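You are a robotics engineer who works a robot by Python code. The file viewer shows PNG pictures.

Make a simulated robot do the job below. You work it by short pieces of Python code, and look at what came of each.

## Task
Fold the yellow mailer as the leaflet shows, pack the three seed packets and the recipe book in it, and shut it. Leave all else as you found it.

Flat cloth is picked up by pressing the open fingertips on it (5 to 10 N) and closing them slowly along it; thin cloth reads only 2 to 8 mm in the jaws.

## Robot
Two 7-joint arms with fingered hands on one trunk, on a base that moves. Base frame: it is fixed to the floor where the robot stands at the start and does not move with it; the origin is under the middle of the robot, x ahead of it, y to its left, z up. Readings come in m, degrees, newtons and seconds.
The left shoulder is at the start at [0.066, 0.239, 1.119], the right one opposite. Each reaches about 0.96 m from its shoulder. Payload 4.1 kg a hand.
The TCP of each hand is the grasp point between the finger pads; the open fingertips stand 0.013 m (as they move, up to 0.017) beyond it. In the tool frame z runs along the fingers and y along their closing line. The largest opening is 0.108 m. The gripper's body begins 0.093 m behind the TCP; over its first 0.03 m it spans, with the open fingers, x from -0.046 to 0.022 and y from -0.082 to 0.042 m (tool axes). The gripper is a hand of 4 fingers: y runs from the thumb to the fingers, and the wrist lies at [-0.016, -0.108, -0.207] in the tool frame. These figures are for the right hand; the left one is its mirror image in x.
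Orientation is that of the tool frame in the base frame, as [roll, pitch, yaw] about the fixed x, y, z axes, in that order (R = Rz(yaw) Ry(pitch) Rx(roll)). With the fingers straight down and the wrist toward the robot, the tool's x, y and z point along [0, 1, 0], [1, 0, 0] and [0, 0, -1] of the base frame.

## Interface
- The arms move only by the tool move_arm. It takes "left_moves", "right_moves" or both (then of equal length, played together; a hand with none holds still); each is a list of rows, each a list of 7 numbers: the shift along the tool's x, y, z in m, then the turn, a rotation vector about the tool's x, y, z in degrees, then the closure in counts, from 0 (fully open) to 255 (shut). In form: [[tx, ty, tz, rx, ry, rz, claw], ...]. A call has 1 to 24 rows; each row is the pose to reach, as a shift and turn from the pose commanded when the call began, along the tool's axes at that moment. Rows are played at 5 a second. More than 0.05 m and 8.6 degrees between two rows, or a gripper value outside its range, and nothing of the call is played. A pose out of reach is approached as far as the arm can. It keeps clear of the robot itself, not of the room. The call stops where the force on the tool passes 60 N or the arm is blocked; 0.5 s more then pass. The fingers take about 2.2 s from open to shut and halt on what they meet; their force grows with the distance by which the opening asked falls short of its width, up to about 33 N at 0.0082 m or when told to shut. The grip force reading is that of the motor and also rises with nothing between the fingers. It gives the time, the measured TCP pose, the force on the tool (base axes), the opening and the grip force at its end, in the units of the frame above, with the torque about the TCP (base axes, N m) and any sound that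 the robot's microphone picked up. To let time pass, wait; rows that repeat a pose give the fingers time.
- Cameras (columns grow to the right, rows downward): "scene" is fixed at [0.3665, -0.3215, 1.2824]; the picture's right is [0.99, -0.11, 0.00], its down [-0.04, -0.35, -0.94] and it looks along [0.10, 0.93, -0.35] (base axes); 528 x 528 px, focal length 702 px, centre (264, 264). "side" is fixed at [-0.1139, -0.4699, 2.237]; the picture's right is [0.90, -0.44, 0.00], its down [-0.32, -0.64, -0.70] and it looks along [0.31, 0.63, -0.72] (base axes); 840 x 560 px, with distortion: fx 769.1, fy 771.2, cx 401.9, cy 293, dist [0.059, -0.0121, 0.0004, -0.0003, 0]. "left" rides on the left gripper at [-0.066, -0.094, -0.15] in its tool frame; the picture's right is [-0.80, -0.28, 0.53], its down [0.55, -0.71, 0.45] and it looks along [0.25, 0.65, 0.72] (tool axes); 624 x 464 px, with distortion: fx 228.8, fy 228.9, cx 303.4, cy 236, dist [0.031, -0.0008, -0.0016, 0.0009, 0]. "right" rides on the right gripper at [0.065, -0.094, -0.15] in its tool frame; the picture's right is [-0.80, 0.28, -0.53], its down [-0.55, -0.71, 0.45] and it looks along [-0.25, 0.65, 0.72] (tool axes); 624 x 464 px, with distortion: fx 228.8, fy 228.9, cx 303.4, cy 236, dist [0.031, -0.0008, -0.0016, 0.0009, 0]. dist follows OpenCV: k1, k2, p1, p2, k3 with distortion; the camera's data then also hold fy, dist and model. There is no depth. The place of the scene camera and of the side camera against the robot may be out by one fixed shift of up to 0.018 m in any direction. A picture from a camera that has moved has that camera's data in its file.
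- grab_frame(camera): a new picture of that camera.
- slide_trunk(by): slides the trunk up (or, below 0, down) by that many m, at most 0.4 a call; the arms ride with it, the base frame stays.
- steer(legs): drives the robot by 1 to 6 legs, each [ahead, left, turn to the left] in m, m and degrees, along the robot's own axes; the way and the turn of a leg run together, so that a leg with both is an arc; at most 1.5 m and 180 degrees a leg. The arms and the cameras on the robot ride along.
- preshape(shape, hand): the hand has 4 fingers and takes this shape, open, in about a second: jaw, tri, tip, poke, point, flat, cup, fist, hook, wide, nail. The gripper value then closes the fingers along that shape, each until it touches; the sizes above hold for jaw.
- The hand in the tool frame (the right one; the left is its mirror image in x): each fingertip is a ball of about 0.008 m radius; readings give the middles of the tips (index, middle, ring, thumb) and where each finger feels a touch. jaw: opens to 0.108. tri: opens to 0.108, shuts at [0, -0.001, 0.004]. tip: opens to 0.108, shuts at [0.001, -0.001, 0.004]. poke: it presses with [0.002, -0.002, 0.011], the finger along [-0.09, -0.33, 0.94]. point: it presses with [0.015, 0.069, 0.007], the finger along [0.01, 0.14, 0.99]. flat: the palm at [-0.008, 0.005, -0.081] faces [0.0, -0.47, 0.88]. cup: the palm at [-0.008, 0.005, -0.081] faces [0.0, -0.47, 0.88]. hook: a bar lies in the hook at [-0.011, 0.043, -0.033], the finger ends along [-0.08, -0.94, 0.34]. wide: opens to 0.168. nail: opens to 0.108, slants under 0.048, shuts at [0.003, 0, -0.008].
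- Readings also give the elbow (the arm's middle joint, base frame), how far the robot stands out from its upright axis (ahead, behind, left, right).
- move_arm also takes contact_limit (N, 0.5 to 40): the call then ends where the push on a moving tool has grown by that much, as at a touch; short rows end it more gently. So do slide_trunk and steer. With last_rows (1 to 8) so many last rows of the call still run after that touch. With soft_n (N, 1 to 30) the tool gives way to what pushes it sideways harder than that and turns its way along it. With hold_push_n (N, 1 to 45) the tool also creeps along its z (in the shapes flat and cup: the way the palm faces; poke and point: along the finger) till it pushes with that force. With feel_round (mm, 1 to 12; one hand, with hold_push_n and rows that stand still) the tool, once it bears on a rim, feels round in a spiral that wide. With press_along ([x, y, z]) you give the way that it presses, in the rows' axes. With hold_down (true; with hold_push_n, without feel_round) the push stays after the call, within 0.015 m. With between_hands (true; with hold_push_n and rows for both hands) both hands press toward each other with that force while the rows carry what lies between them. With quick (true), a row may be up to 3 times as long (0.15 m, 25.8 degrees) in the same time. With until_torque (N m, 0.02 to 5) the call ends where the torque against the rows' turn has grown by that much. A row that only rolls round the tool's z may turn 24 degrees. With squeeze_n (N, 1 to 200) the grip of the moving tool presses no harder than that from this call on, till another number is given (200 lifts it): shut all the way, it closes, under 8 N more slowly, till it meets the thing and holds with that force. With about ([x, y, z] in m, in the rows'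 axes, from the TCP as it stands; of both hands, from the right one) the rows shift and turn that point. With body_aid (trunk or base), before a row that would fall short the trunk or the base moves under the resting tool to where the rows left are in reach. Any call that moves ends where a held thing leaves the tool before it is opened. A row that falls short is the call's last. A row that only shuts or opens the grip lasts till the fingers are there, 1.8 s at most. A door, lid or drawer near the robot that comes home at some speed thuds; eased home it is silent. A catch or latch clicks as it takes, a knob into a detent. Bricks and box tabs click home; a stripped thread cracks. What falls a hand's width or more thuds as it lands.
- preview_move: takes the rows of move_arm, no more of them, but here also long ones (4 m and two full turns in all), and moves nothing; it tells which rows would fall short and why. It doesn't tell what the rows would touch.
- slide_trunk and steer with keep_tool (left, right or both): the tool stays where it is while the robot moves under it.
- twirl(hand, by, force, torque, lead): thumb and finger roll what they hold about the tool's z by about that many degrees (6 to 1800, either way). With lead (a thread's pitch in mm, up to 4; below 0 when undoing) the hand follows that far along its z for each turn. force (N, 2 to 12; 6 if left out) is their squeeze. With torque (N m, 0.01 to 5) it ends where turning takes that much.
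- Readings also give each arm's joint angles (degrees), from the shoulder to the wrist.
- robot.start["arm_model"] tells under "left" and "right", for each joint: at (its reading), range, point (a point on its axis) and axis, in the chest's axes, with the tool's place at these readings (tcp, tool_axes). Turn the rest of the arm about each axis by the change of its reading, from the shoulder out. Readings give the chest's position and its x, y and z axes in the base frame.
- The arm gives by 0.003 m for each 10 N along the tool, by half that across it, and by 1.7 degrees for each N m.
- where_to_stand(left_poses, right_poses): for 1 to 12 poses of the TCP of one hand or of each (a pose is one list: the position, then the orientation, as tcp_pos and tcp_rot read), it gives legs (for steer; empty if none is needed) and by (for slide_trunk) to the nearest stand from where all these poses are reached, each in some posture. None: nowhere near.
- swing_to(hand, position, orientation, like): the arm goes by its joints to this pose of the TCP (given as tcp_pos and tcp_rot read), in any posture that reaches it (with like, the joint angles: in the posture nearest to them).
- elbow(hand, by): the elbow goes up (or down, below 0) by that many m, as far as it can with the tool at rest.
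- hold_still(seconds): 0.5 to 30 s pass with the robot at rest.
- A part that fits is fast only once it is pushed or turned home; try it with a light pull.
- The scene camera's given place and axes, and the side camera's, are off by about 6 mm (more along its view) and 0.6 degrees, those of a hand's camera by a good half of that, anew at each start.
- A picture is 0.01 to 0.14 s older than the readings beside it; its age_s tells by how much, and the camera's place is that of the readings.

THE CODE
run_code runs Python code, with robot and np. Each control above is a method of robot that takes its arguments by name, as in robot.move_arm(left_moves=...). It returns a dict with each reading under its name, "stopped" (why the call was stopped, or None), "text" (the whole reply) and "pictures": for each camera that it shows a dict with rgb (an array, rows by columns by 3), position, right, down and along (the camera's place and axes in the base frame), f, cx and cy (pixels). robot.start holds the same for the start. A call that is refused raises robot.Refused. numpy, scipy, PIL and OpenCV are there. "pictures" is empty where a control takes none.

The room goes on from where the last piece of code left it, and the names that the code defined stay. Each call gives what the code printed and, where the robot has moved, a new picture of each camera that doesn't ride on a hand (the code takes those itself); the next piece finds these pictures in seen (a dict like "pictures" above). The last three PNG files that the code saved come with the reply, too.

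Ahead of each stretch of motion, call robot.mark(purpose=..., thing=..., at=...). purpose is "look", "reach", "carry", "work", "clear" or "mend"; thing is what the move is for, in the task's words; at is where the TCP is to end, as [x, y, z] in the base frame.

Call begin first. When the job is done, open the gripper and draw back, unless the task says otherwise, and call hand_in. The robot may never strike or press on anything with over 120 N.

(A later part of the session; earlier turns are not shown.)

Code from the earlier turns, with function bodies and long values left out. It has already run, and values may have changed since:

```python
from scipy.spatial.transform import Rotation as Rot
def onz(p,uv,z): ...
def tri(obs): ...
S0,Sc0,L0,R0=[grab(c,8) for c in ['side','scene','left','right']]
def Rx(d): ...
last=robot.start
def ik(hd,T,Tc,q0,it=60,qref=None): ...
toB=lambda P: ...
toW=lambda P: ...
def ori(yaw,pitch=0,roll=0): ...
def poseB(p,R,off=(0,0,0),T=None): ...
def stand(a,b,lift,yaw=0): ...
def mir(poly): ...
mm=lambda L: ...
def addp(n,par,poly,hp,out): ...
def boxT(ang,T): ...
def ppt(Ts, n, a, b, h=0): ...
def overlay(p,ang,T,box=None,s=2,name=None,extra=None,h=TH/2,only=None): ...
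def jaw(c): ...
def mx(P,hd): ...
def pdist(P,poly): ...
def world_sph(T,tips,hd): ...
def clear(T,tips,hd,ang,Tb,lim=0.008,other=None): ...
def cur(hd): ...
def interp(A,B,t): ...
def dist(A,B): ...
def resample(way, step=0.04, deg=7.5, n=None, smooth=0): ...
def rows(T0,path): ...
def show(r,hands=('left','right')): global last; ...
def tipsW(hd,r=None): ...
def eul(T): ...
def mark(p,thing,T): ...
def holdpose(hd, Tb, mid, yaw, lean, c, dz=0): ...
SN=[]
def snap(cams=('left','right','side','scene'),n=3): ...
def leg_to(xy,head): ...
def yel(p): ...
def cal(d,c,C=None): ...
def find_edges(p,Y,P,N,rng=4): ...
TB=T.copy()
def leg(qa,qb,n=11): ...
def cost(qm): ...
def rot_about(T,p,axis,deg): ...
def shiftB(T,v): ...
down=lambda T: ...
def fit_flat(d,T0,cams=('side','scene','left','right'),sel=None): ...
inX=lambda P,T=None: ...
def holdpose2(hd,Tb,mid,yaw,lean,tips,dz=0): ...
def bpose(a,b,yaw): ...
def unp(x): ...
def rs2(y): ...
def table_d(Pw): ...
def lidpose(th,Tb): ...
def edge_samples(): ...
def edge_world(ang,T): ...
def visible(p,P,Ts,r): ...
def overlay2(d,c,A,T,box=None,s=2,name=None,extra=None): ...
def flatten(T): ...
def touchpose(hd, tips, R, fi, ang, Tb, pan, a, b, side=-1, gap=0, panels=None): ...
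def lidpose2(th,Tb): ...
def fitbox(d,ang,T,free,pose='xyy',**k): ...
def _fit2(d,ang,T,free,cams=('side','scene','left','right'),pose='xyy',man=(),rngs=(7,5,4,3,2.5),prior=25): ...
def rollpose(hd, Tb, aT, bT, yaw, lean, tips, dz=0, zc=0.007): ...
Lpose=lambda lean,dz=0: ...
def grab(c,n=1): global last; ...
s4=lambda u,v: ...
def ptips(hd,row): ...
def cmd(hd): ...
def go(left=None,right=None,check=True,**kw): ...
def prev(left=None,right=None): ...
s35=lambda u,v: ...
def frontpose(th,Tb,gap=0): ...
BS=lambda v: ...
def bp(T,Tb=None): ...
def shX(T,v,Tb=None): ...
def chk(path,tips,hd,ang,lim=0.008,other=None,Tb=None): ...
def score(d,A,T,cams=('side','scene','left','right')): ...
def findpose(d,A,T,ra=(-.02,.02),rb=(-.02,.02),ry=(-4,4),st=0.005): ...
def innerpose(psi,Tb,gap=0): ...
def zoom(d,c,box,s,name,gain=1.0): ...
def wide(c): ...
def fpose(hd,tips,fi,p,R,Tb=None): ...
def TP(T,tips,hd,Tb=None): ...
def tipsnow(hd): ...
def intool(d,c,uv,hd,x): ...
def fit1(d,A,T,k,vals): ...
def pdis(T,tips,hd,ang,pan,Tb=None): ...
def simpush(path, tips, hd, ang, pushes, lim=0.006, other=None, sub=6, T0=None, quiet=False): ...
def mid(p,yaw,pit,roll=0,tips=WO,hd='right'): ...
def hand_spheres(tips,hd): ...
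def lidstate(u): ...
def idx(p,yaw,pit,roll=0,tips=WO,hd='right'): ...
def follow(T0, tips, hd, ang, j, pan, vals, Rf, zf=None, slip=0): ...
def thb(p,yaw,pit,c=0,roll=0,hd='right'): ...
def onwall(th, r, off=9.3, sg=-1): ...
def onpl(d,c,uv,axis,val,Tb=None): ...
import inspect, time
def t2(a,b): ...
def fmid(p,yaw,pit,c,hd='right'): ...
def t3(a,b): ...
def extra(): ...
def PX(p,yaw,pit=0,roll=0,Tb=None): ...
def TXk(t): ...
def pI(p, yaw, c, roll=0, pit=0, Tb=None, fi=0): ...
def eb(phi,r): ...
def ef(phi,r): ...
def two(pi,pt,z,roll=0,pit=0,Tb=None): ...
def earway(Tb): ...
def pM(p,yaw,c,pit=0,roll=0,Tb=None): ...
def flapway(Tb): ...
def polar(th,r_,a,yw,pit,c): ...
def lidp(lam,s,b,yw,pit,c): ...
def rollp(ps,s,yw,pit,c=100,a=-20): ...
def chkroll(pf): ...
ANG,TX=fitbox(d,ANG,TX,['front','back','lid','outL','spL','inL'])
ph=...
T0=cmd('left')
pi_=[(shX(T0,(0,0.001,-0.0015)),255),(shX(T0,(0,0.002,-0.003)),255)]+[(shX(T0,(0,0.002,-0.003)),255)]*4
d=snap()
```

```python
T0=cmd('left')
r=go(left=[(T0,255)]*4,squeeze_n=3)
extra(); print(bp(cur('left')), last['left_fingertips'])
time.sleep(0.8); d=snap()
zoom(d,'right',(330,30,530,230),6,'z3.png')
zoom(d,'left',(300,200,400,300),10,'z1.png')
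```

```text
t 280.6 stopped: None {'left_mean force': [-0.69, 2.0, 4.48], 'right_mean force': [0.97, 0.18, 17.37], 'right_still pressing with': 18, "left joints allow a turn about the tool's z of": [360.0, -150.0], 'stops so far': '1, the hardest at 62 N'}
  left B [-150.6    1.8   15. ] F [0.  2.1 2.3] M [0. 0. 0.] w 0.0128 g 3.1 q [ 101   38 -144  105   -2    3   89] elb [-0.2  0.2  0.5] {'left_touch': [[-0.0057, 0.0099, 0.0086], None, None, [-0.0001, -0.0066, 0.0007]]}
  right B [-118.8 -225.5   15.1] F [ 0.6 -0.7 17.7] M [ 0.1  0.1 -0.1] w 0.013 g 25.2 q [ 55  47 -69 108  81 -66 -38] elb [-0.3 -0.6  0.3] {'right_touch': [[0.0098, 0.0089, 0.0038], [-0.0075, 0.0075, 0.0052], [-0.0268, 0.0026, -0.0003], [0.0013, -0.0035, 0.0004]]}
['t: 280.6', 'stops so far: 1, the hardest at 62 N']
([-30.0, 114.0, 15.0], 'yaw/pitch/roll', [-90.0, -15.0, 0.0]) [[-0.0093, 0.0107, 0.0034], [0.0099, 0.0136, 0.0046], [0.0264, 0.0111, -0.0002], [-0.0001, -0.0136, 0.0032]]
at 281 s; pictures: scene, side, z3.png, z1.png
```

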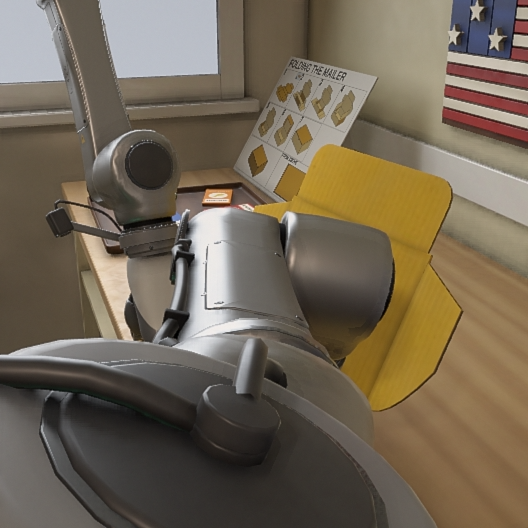

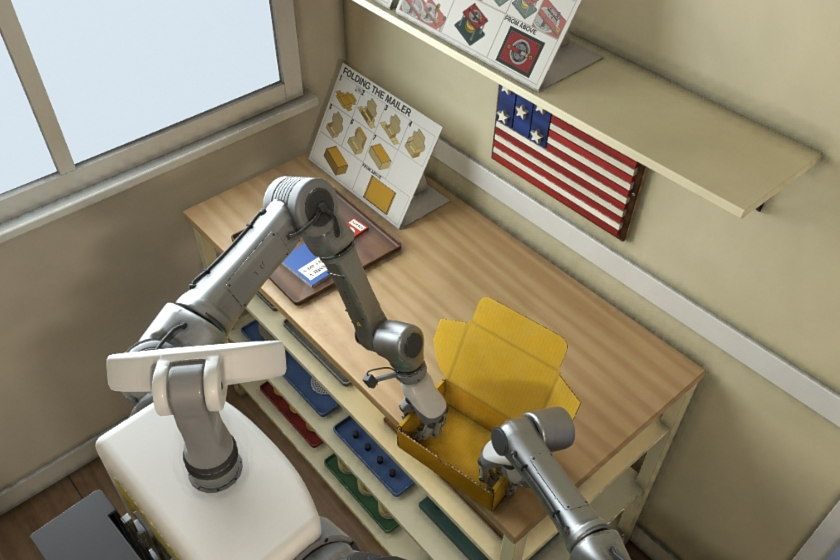

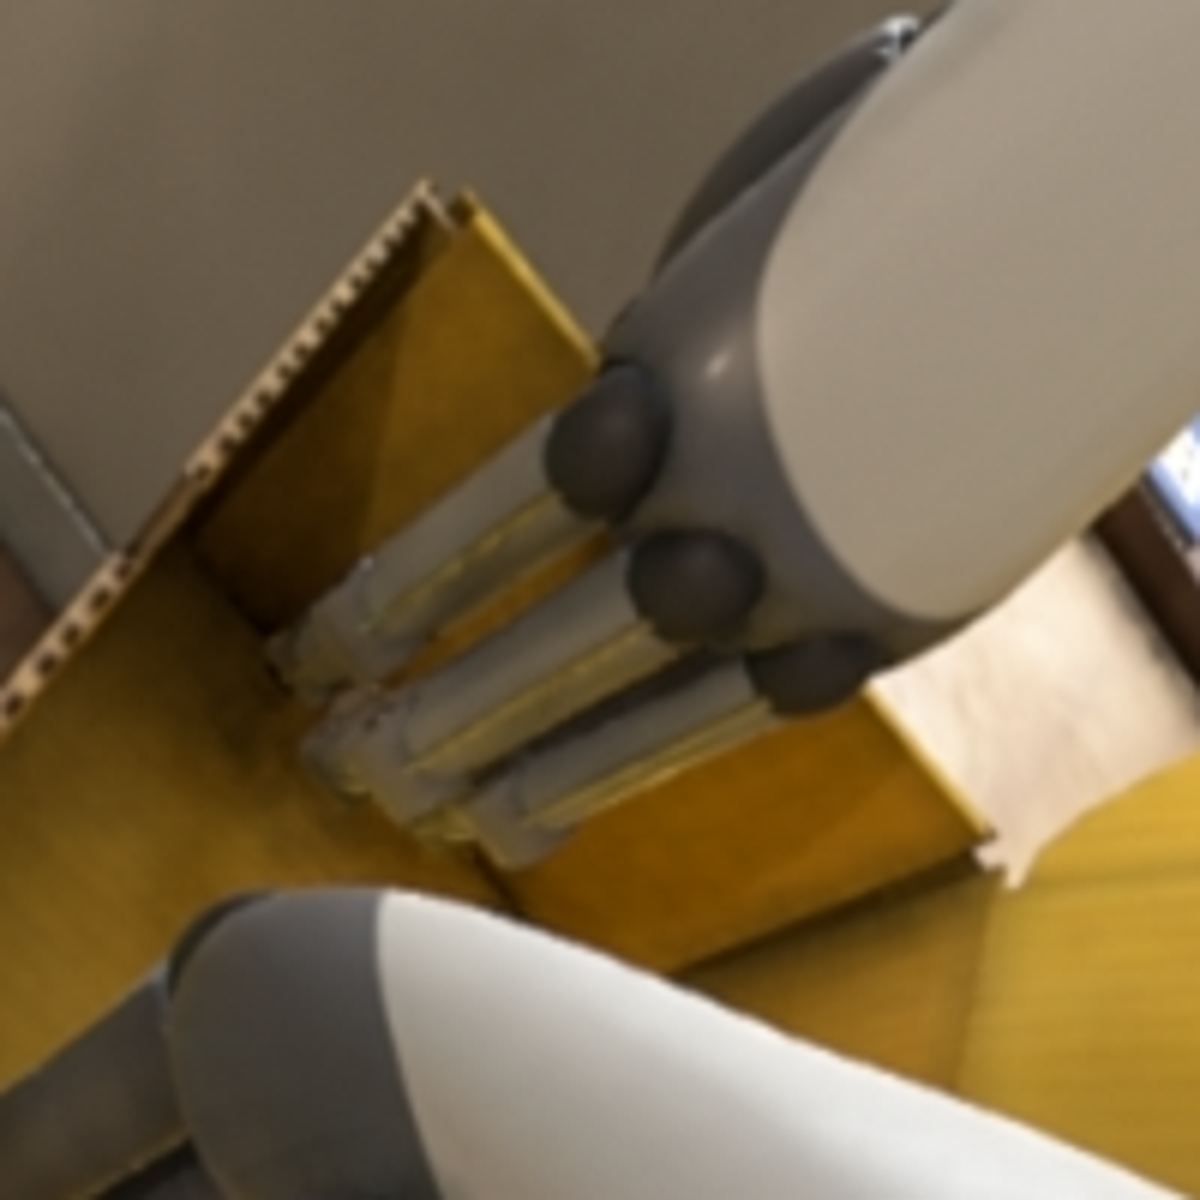

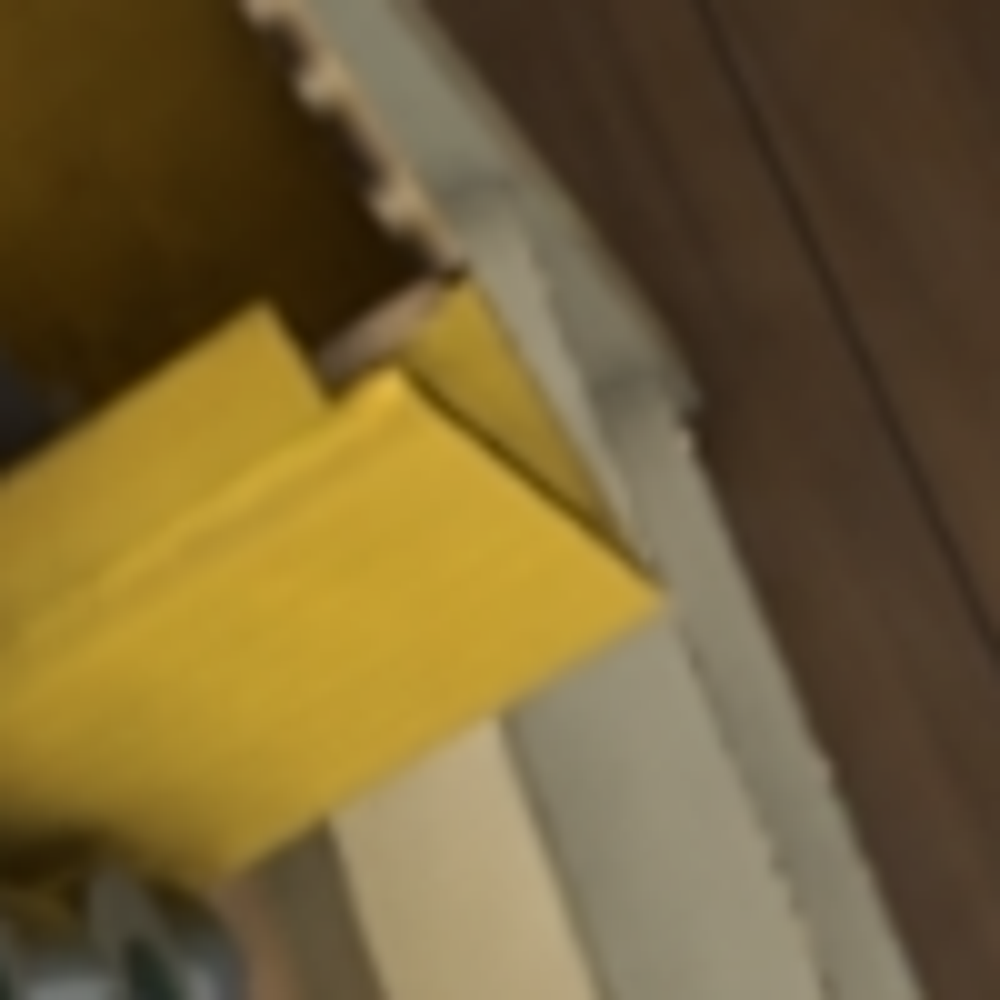

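```python
ANG.update(outL=90,spL=86,inL=94)
ANG,TX=fitbox(d,ANG,TX,['front','back','lid'])
T0=cmd('left')
wj=[(shX(T0,(0,0,0.003)),200),pM((-19,90,32),-90,190,-12),pM((-18,90,62),-90,185,-7),pM((-16,97,90),-90,180,-2),pM((-15,111,89),-90,180,0),pM((-15,111,83),-90,180,0)]
pj=[wj[0]]+resample(wj[:4],0.025,5,n=4)+wj[4:]
for T,c in pj: print(bp(T),round(c),clear(T,wide(c),'left',ANG,TX,0.008))
mark('reach','top of the left inner wall',pj[-1][0])
r=go(left=pj,squeeze_n=200)
extra()
time.sleep(0.8); d=snap()
zoom(d,'right',(330,0,530,230),5,'z3.png')
zoom(d,'left',(230,170,430,370),5,'z1.png')
```

```text
box [-106.9 -107.4    0. ] rpy [0.  0.  7.6] {'front': (85.9, 101), 'back': (86.8, 0), 'lid': (-24.2, 0)} res 0.6
([-29.0, 115.0, 17.0], 'yaw/pitch/roll', [-90.0, -15.0, 0.0]) 200 {'base': 'midT:-2', 'eFL': 'th1:5', 'outL': 'th1:0', 'spL': 'th1:0', 'inL': 'th1:5', 'table': 'midT:0'}
([-29.0, 117.0, 37.0], 'yaw/pitch/roll', [-90.0, -13.0, 0.0]) 192 {}
([-28.0, 119.0, 57.0], 'yaw/pitch/roll', [-90.0, -9.0, -0.0]) 187 {}
([-27.0, 123.0, 76.0], 'yaw/pitch/roll', [-90.0, -6.0, 0.0]) 184 {}
([-26.0, 130.0, 95.0], 'yaw/pitch/roll', [-90.0, -2.0, 0.0]) 180 {}
([-25.0, 144.0, 93.0], 'yaw/pitch/roll', [-90.0, -0.0, 0.0]) 180 {'spL': 'midT:7', 'inL': 'midT:7'}
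([-25.0, 144.0, 87.0], 'yaw/pitch/roll', [-90.0, -0.0, 0.0]) 180 {'eFL': 'idxT:4', 'outL': 'idxT:4', 'spL': 'midT:1', 'inL': 'midT:1'}
t 282.5 stopped: None {'right_still pressing with': 18, "left joints allow a turn about the tool's z of": [360.0, -150.0], 'stops so far': '1, the hardest at 62 N'}
  left B [-151.    31.6   86.9] F [-0.1 -0.9 -0.2] M [0. 0. 0.] w 0.0494 g 0.1 q [  95   59 -132  111   -6   10   79] elb [-0.3  0.4  0.5] {}
  right B [-118.9 -225.4   15. ] F [ 0.4 -0.1 16.8] M [ 0.1  0.1 -0.1] w 0.013 g 24.8 q [ 55  47 -69 108  81 -66 -38] elb [-0.3 -0.6  0.3] {'right_touch': [[0.0083, 0.0088, 0.0045], [-0.0095, 0.0073, 0.0051], [-0.0273, 0.0037, -0.0002], [0.0011, -0.003, 0.0003]]}
['t: 282.5', 'stops so far: 1, the hardest at 62 N']
at 282 s; pictures: scene, side, z3.png, z1.png
```

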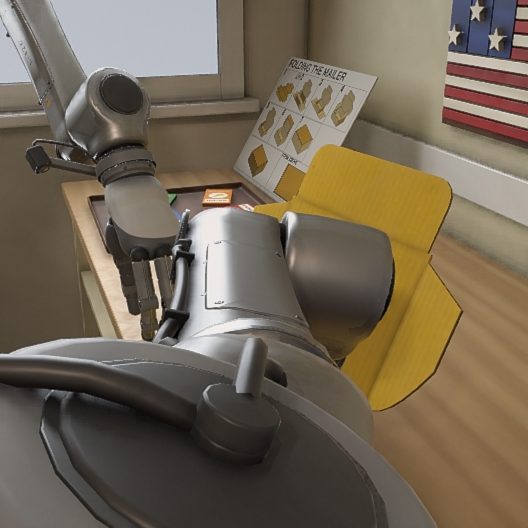

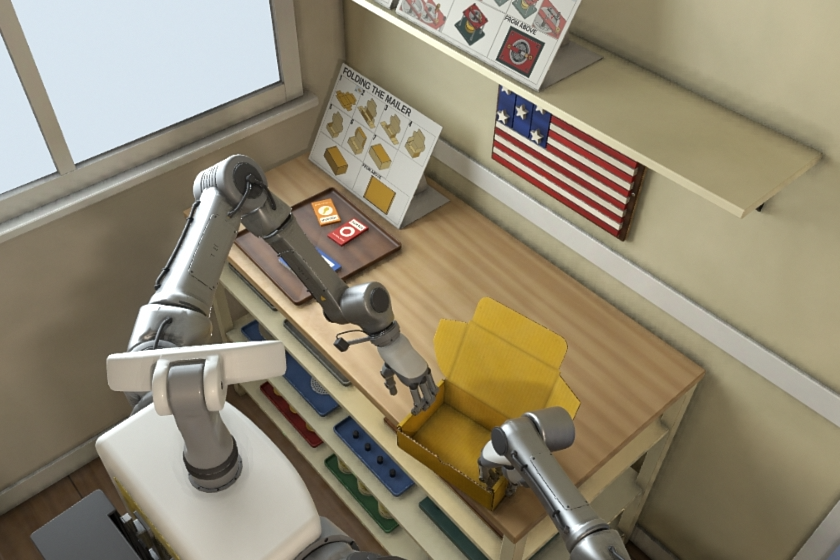

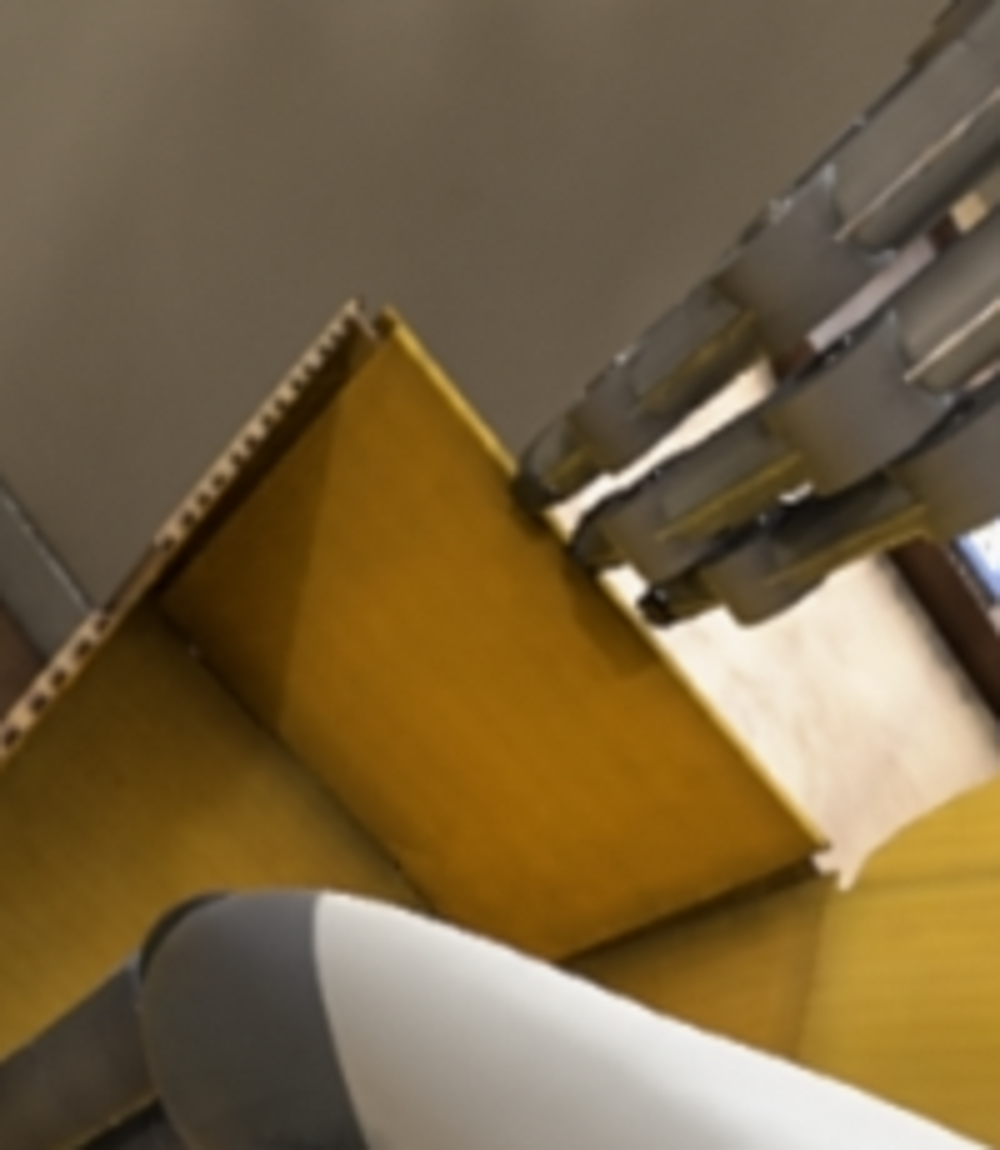

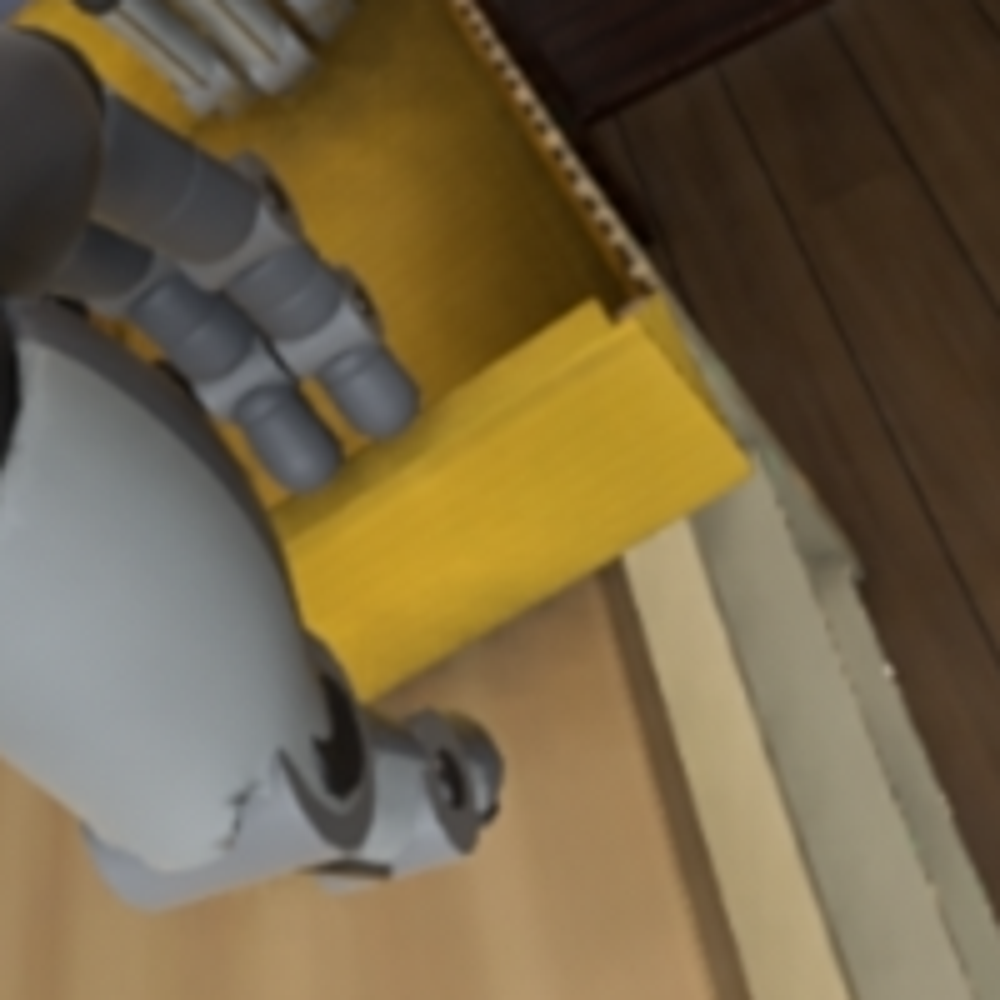

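```python
T0=cmd('left')
pk=[(shX(T0,(0,0.0007*min(k,1),-0.002*k)),180) for k in range(1,8)]
mark('work','left inner wall: press its top down',pk[-1][0])
r=go(left=pk,contact_limit=18)
extra(); print(bp(cur('left')), last['left_fingertips'])
time.sleep(0.8); d=snap()
zoom(d,'right',(330,0,530,230),5,'z3.png')
zoom(d,'left',(230,170,430,370),5,'z1.png')
```

```text
t 284.6 stopped: stopped in row 7 (left hand): the force on the tool changed by as much as was asked; the commanded pose now lies on the row's line, as far along as the tool got {'right_still pressing with': 18, "left joints allow a turn about the tool's z of": [360.0, -150.0], 'heard': 'click, click', 'stops so far': '1, the hardest at 62 N', 'stopped in row 7 (left hand)': "the force on the tool changed by as much as was asked; the commanded pose now lies on the row's line, as far along as the tool got"}
  left B [-149.5   31.6   84.2] F [ 0.9 -0.1  1.2] M [ 0. -0.  0.] w 0.0483 g 0.0 q [  94   59 -131  111   -6   10   78] elb [-0.3  0.4  0.5] {'left_touch': [[-0.009, 0.0284, 0.0091], [0.0101, 0.0296, 0.0105], None, None]}
  right B [-118.8 -225.3   14.9] F [-1.1  0.5 17.7] M [ 0.2  0.1 -0.1] w 0.0129 g 24.6 q [ 55  46 -69 108  81 -66 -38] elb [-0.3 -0.6  0.3] {'right_touch': [[0.0092, 0.0092, 0.004], [-0.0094, 0.0073, 0.0053], [-0.0266, 0.002, 0.0], [0.0008, -0.0032, -0.0004]]}
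['t: 284.6', 'heard: click, click', 'stops so far: 1, the hardest at 62 N', "stopped in row 7 (left hand): the force on the tool changed by as much as was asked; the commanded pose now lies on the row's line, as far along as the tool got"]
([-24.0, 143.0, 84.0], 'yaw/pitch/roll', [-90.0, 1.0, 0.0]) [[-0.0081, 0.0321, 0.0047], [0.0101, 0.0345, 0.005], [0.027, 0.033, 0.0002], [0.0035, -0.033, 0.0027]]
at 285 s; pictures: scene, side, z3.png, z1.png
```

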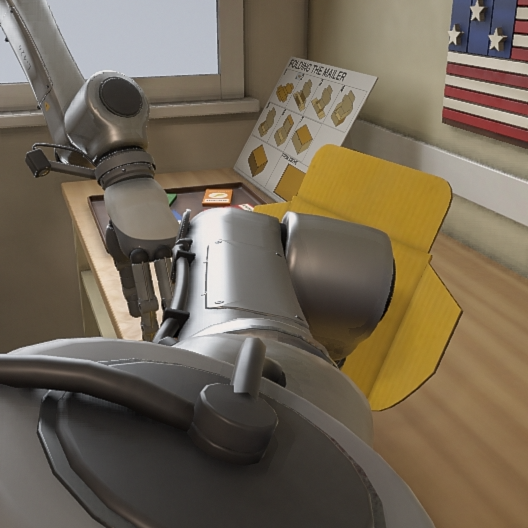

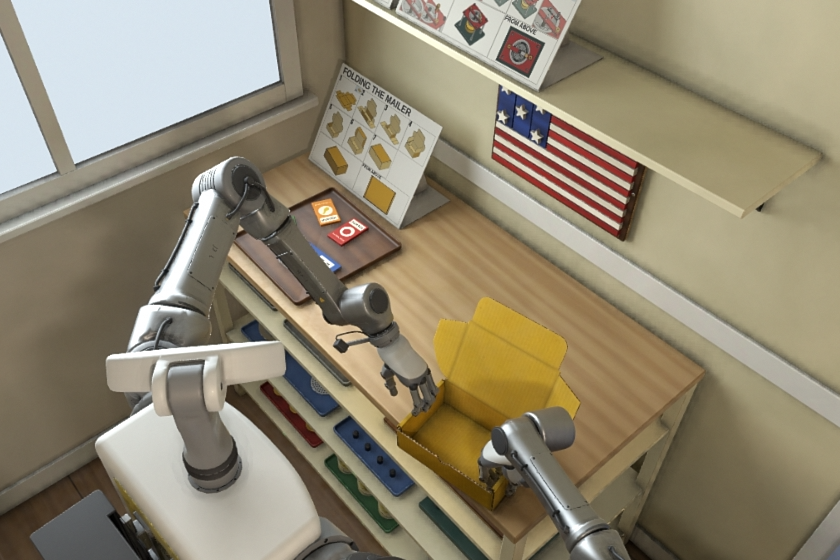

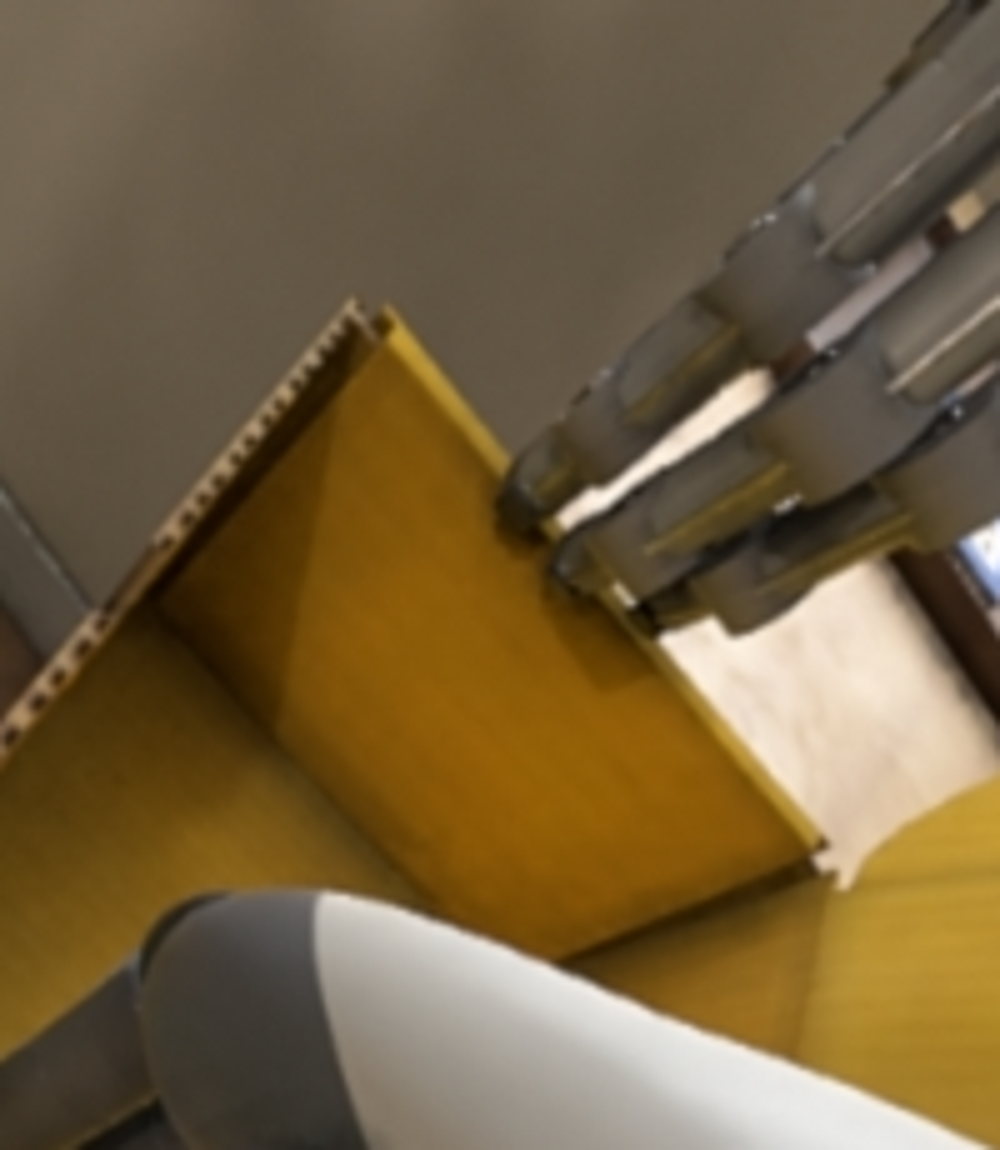

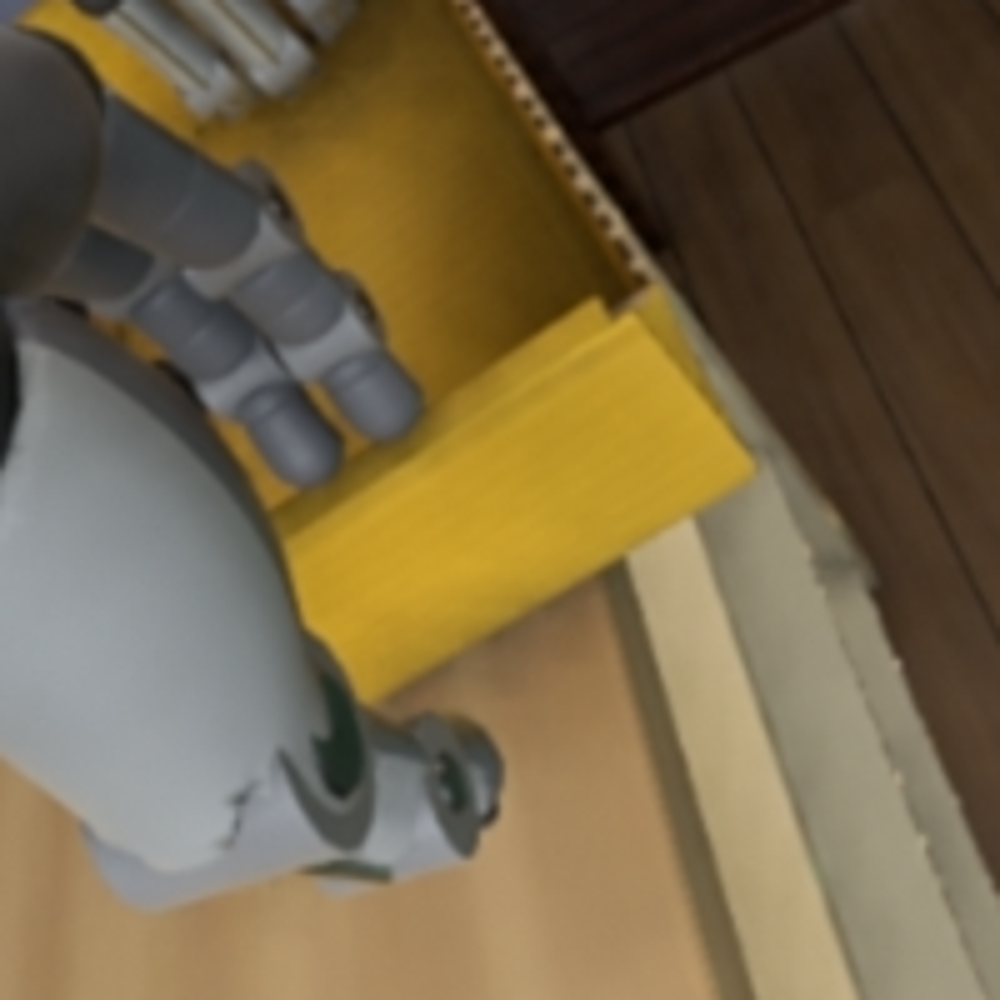

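```python
ANG.update(spL=95,inL=85)
d=snap()
zoom(d,'side',(220,175,410,315),7,'z1.png')
zoom(d,'scene',(80,170,300,270),6,'z2.png')
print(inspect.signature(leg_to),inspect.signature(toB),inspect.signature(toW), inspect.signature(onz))
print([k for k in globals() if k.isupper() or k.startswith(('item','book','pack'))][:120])
```

```text
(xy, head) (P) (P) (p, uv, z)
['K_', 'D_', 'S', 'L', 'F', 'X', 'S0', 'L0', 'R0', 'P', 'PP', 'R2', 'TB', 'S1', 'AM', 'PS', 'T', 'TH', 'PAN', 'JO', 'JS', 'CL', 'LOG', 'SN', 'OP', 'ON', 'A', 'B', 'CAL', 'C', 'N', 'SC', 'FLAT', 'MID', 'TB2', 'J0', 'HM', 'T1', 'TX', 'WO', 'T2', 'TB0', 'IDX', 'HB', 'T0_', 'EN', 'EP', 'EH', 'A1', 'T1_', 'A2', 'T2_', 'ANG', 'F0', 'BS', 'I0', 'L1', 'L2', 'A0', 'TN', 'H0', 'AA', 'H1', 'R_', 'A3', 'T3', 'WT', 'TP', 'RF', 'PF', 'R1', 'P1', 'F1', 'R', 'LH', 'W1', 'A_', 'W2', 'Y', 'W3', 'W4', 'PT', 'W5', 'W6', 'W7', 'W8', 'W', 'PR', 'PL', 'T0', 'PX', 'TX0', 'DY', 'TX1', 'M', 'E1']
at 285 s; pictures: z1.png, z2.png
```

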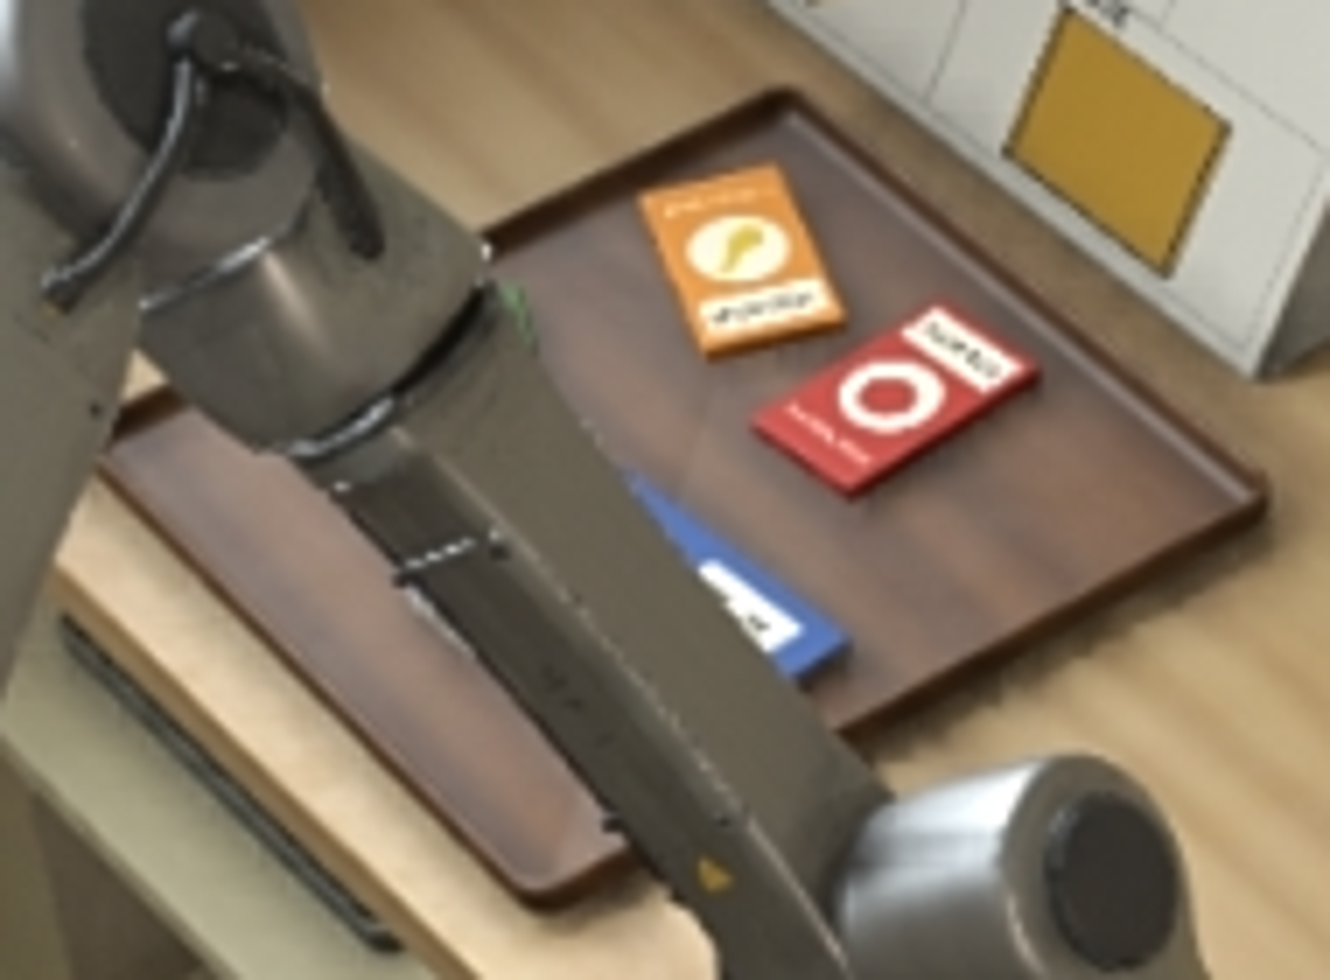

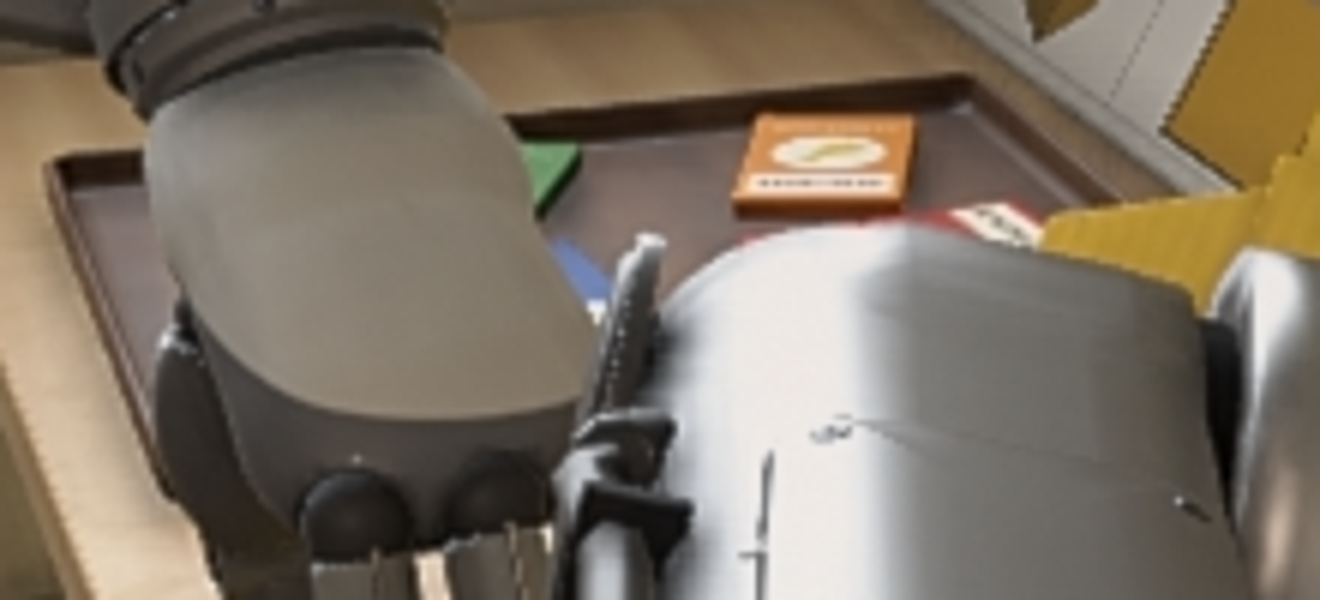

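```python
print(type(S0), list(S0.keys()) if isinstance(S0,dict) else '', type(SN), (len(SN) if hasattr(SN,'__len__') else ''))
d0={'side':robot.start['pictures']['side'],'scene':robot.start['pictures']['scene']}
try:
    print(list(SN.keys())[:5] if isinstance(SN,dict) else [s['r']['t'] for s in SN][:60])
except Exception as e: print(e)
zoom(d0,'side',(255,190,385,300),10,'z1.png')
zoom(d0,'scene',(100,175,280,255),8,'z2.png')
```

```text
<class 'dict'> ['position', 'right', 'down', 'along', 'f', 'cx', 'cy', 'fy', 'dist', 'model', 'age_s', 'rgb'] <class 'list'> 95
[0.0, 2.3, 4.3, 5.2, 11.3, 14.9, 19.9, 22.4, 22.4, 27.2, 30.0, 32.3, 35.1, 39.4, 41.6, 49.2, 53.5, 58.0, 60.9, 65.0, 70.9, 75.5, 75.5, 75.5, 81.1, 86.3, 91.9, 97.5, 101.6, 103.0, 106.4, 106.4, 110.4, 113.8, 116.2, 119.6, 122.7, 125.6, 125.6, 126.7, 129.5, 131.2, 131.2, 133.5, 135.0, 135.0, 137.8, 142.2, 143.6, 145.2, 149.2, 151.3, 155.2, 158.5, 160.6, 164.4, 169.7, 172.4, 175.2, 177.3]
at 285 s; pictures: z1.png, z2.png
```

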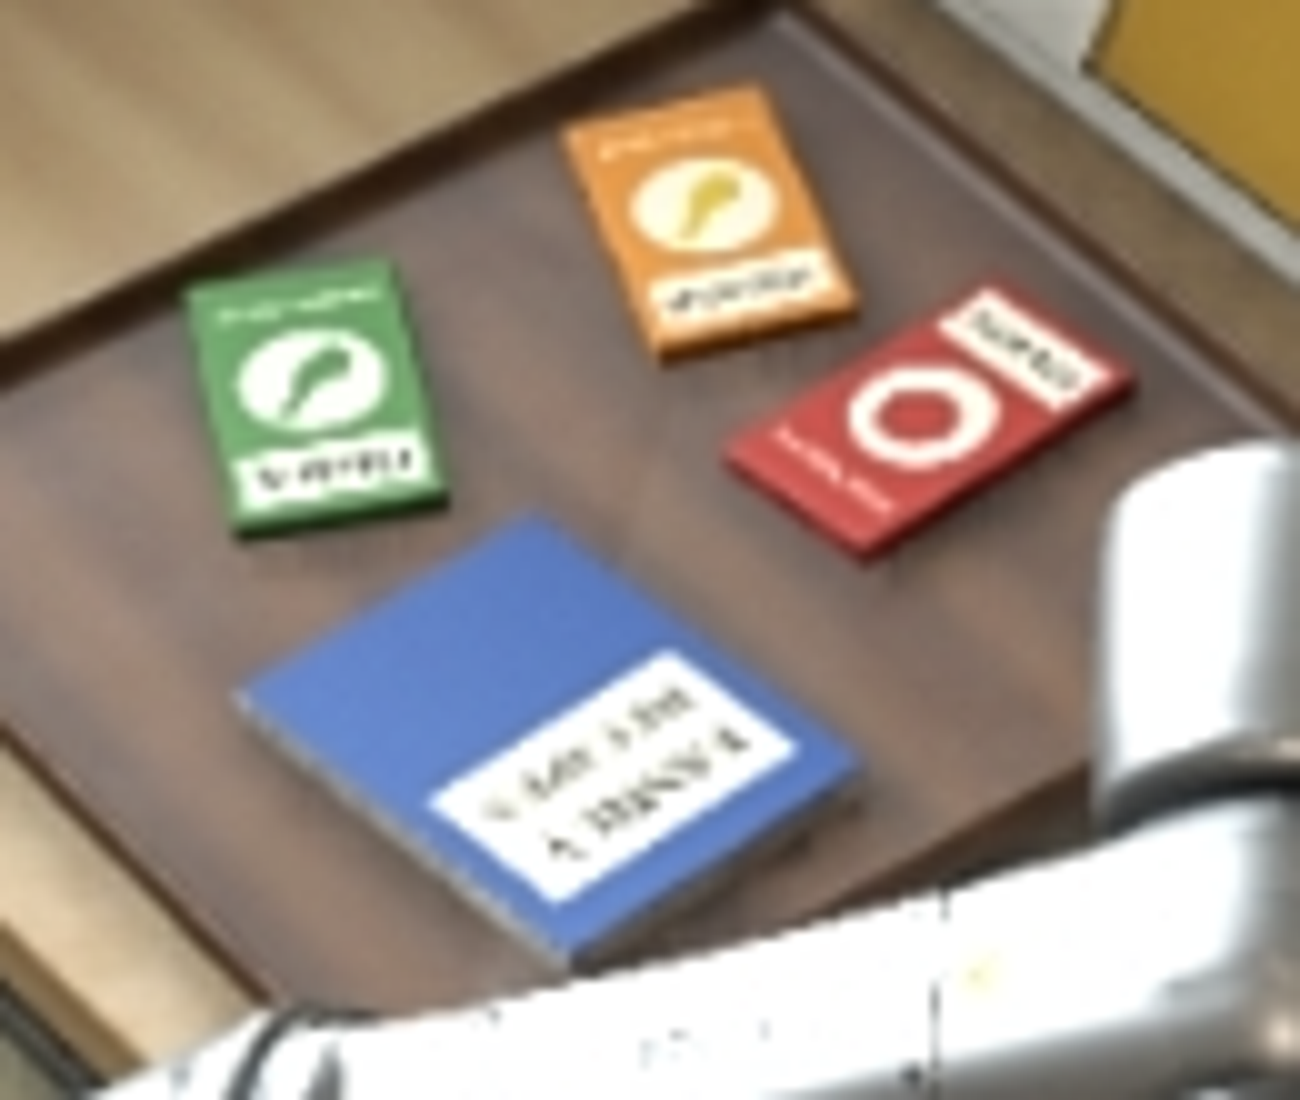

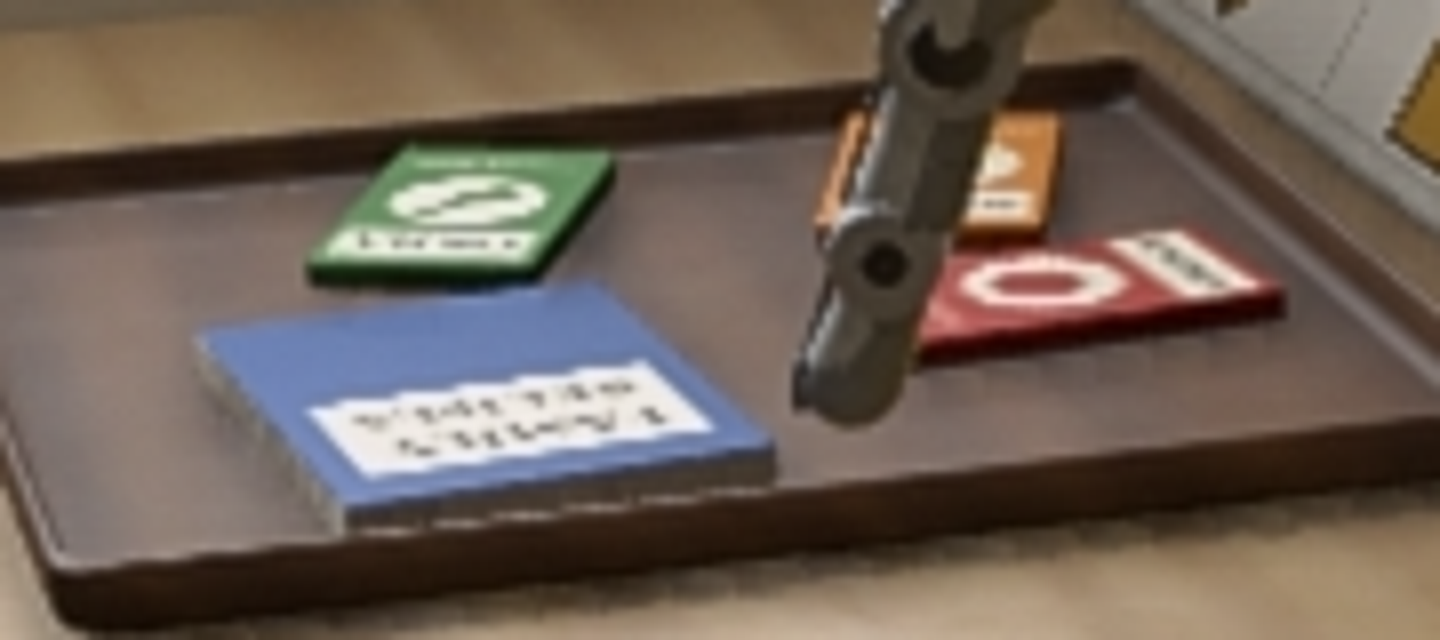

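```python
PSd=cal(d,'side'); PSc=cal(d,'scene')
def us(p): return (255+(p[0]+.5)/10-.5,190+(p[1]+.5)/10-.5)
def uc(p): return (100+(p[0]+.5)/8-.5,175+(p[1]+.5)/8-.5)
obs={'book':([(238,697),(535,510),(858,762),(565,955)],[(197,332),(595,283),(775,443),(343,508)]),
'green':([(185,290),(393,260),(447,492),(235,525)],[(405,147),(615,152),(540,265),(308,262)]),
'orange':([(562,127),(760,87),(858,303),(657,347)],[(847,112),(1062,115),(1043,230),(815,225)]),
'red':([(727,447),(995,278),(1135,372),(865,548)],[None,(1200,230),(1285,290),None])}
TBi=np.linalg.inv(TB)
def tB(P): return (TBi[:3,:3]@np.ravel(P)+TBi[:3,3])*1000
ITEM={}
for k,(a,b) in obs.items():
    Q=[tB(tri([(PSd,us(p)),(PSc,uc(q))])[0]) for p,q in zip(a,b) if q]
    z=np.mean([q[2] for q in Q]); print(k,np.array(Q).round(1).tolist())
    C_=np.array([tB(onz(PSd,us(p),TB[2,3]+z/1000)) for p in a])
    e1=((C_[1]-C_[0])+(C_[2]-C_[3]))/2; e2=((C_[3]-C_[0])+(C_[2]-C_[1]))/2
    print('   c',C_.mean(0),'sides',np.linalg.norm(e1).round(1),np.linalg.norm(e2).round(1),'dirs',np.degrees(np.arctan2(e1[1],e1[0])).round(1),np.degrees(np.arctan2(e2[1],e2[0])).round(1))
    ITEM[k]=C_
def PB(p,yaw,pit=0,roll=0): return PX(p,yaw,pit,roll,TB)
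def pose6(T): return [float(x) for x in T[:3,3]]+[float(x) for x in Rot.from_matrix(T[:3,:3]).as_euler('xyz',degrees=True)]
L_=[PB((10,555,15),0,0),PB((170,680,15),-22,0),PB((45,700,15),-28,0),PB((160,580,15),-75,0),PB((20,200,15),0,0)]
w=robot.where_to_stand(left_poses=[pose6(T) for T in L_]); print({k:v for k,v in w.items() if k not in('pictures',)})
print(toB(np.r_[last['robot x, y, heading'][:2],0]))
```

```text
book [[-39.4, 618.5, 12.5], [61.0, 621.9, 11.6], [61.8, 489.1, 11.4], [-37.5, 487.0, 11.3]]
   c [ 11.4 554.1  11.7] sides 100.0 132.9 dirs 1.5 -89.8
green [[49.6, 759.8, 10.7], [98.2, 729.4, 11.7], [52.4, 646.8, 9.1], [2.1, 675.5, 8.8]]
   c [ 50.2 702.8  10.1] sides 57.0 98.7 dirs -30.7 -119.6
orange [[167.6, 741.7, 11.8], [220.2, 717.7, 10.9], [181.3, 630.2, 7.8], [128.1, 652.4, 9.7]]
   c [174.7 685.6  10. ] sides 57.1 99.5 dirs -25.4 -114.2
red [[216.2, 611.8, 8.2], [215.9, 554.7, 9.3]]
   c [166.6 581.9   8.8] sides 98.8 56.2 dirs 1.6 -88.8
{'stopped': None, 'text': 'legs: [[0.225, 0.3, 0.0]]\nby: -0.1', 'legs': [[0.225, 0.3, 0.0]], 'by': -0.1}
[[-0.7 -0.1 -0.8]]
at 285 s; pictures: scene, side
```

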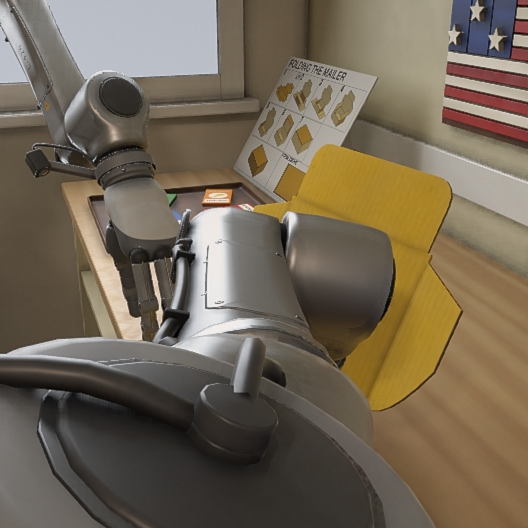

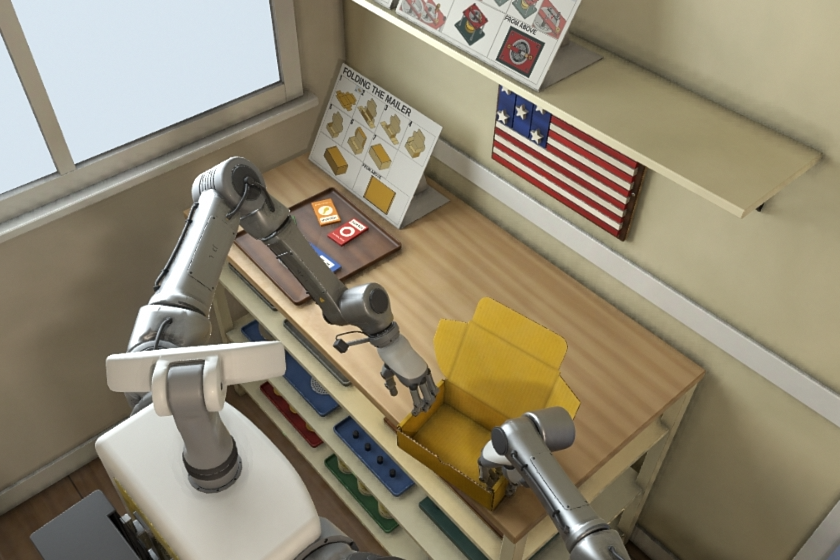

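```python
am=robot.start['arm_model']
print(am['left'] if not isinstance(am['left'],dict) else {k:(v if k!='joints' else v) for k,v in am['left'].items()})
print(last['chest position'],last['chest axes'])
```

```text
{'at': [-9.77, 73.89, 32.71, 134.79, 73.27, -86.42, 32.54], 'range': [[-66.0, 170.0], [-23.0, 147.0], [-147.0, 147.0], [2.0, 144.0], [-164.0, 164.0], [-115.0, 115.0], [-172.0, 172.0]], 'point': [[0.0664, 0.1631, 0.0009], [0.0627, 0.2366, 0.0013], [0.0521, 0.3468, -0.0294], [0.0559, 0.6099, -0.0893], [0.1486, 0.5788, -0.0384], [0.3352, 0.5128, 0.0859], [0.3686, 0.5129, 0.0422]], 'axis': [[0.001, -0.9547, -0.2977], [0.986, 0.0505, -0.1588], [0.0923, -0.959, 0.2679], [0.416, -0.2073, -0.8854], [-0.7071, 0.5385, -0.4583], [-0.4278, -0.8418, -0.329], [-0.606, -0.0029, 0.7954]], 'slides': [False, False, False, False, False, False, False], 'tcp': [0.4445, 0.4973, -0.1205], 'tool_axes': [[0.0, 1.0, 0.0037], [1.0, 0.0, 0.0053], [0.0053, 0.0037, -1.0]]}
[-0.1418, 0.089, 1.2669] [[0.9544, 0.2985, -0.0024], [-0.2985, 0.9544, -0.0002], [0.0023, 0.0009, 1.0]]
at 285 s; pictures: none, as the robot has not moved
```

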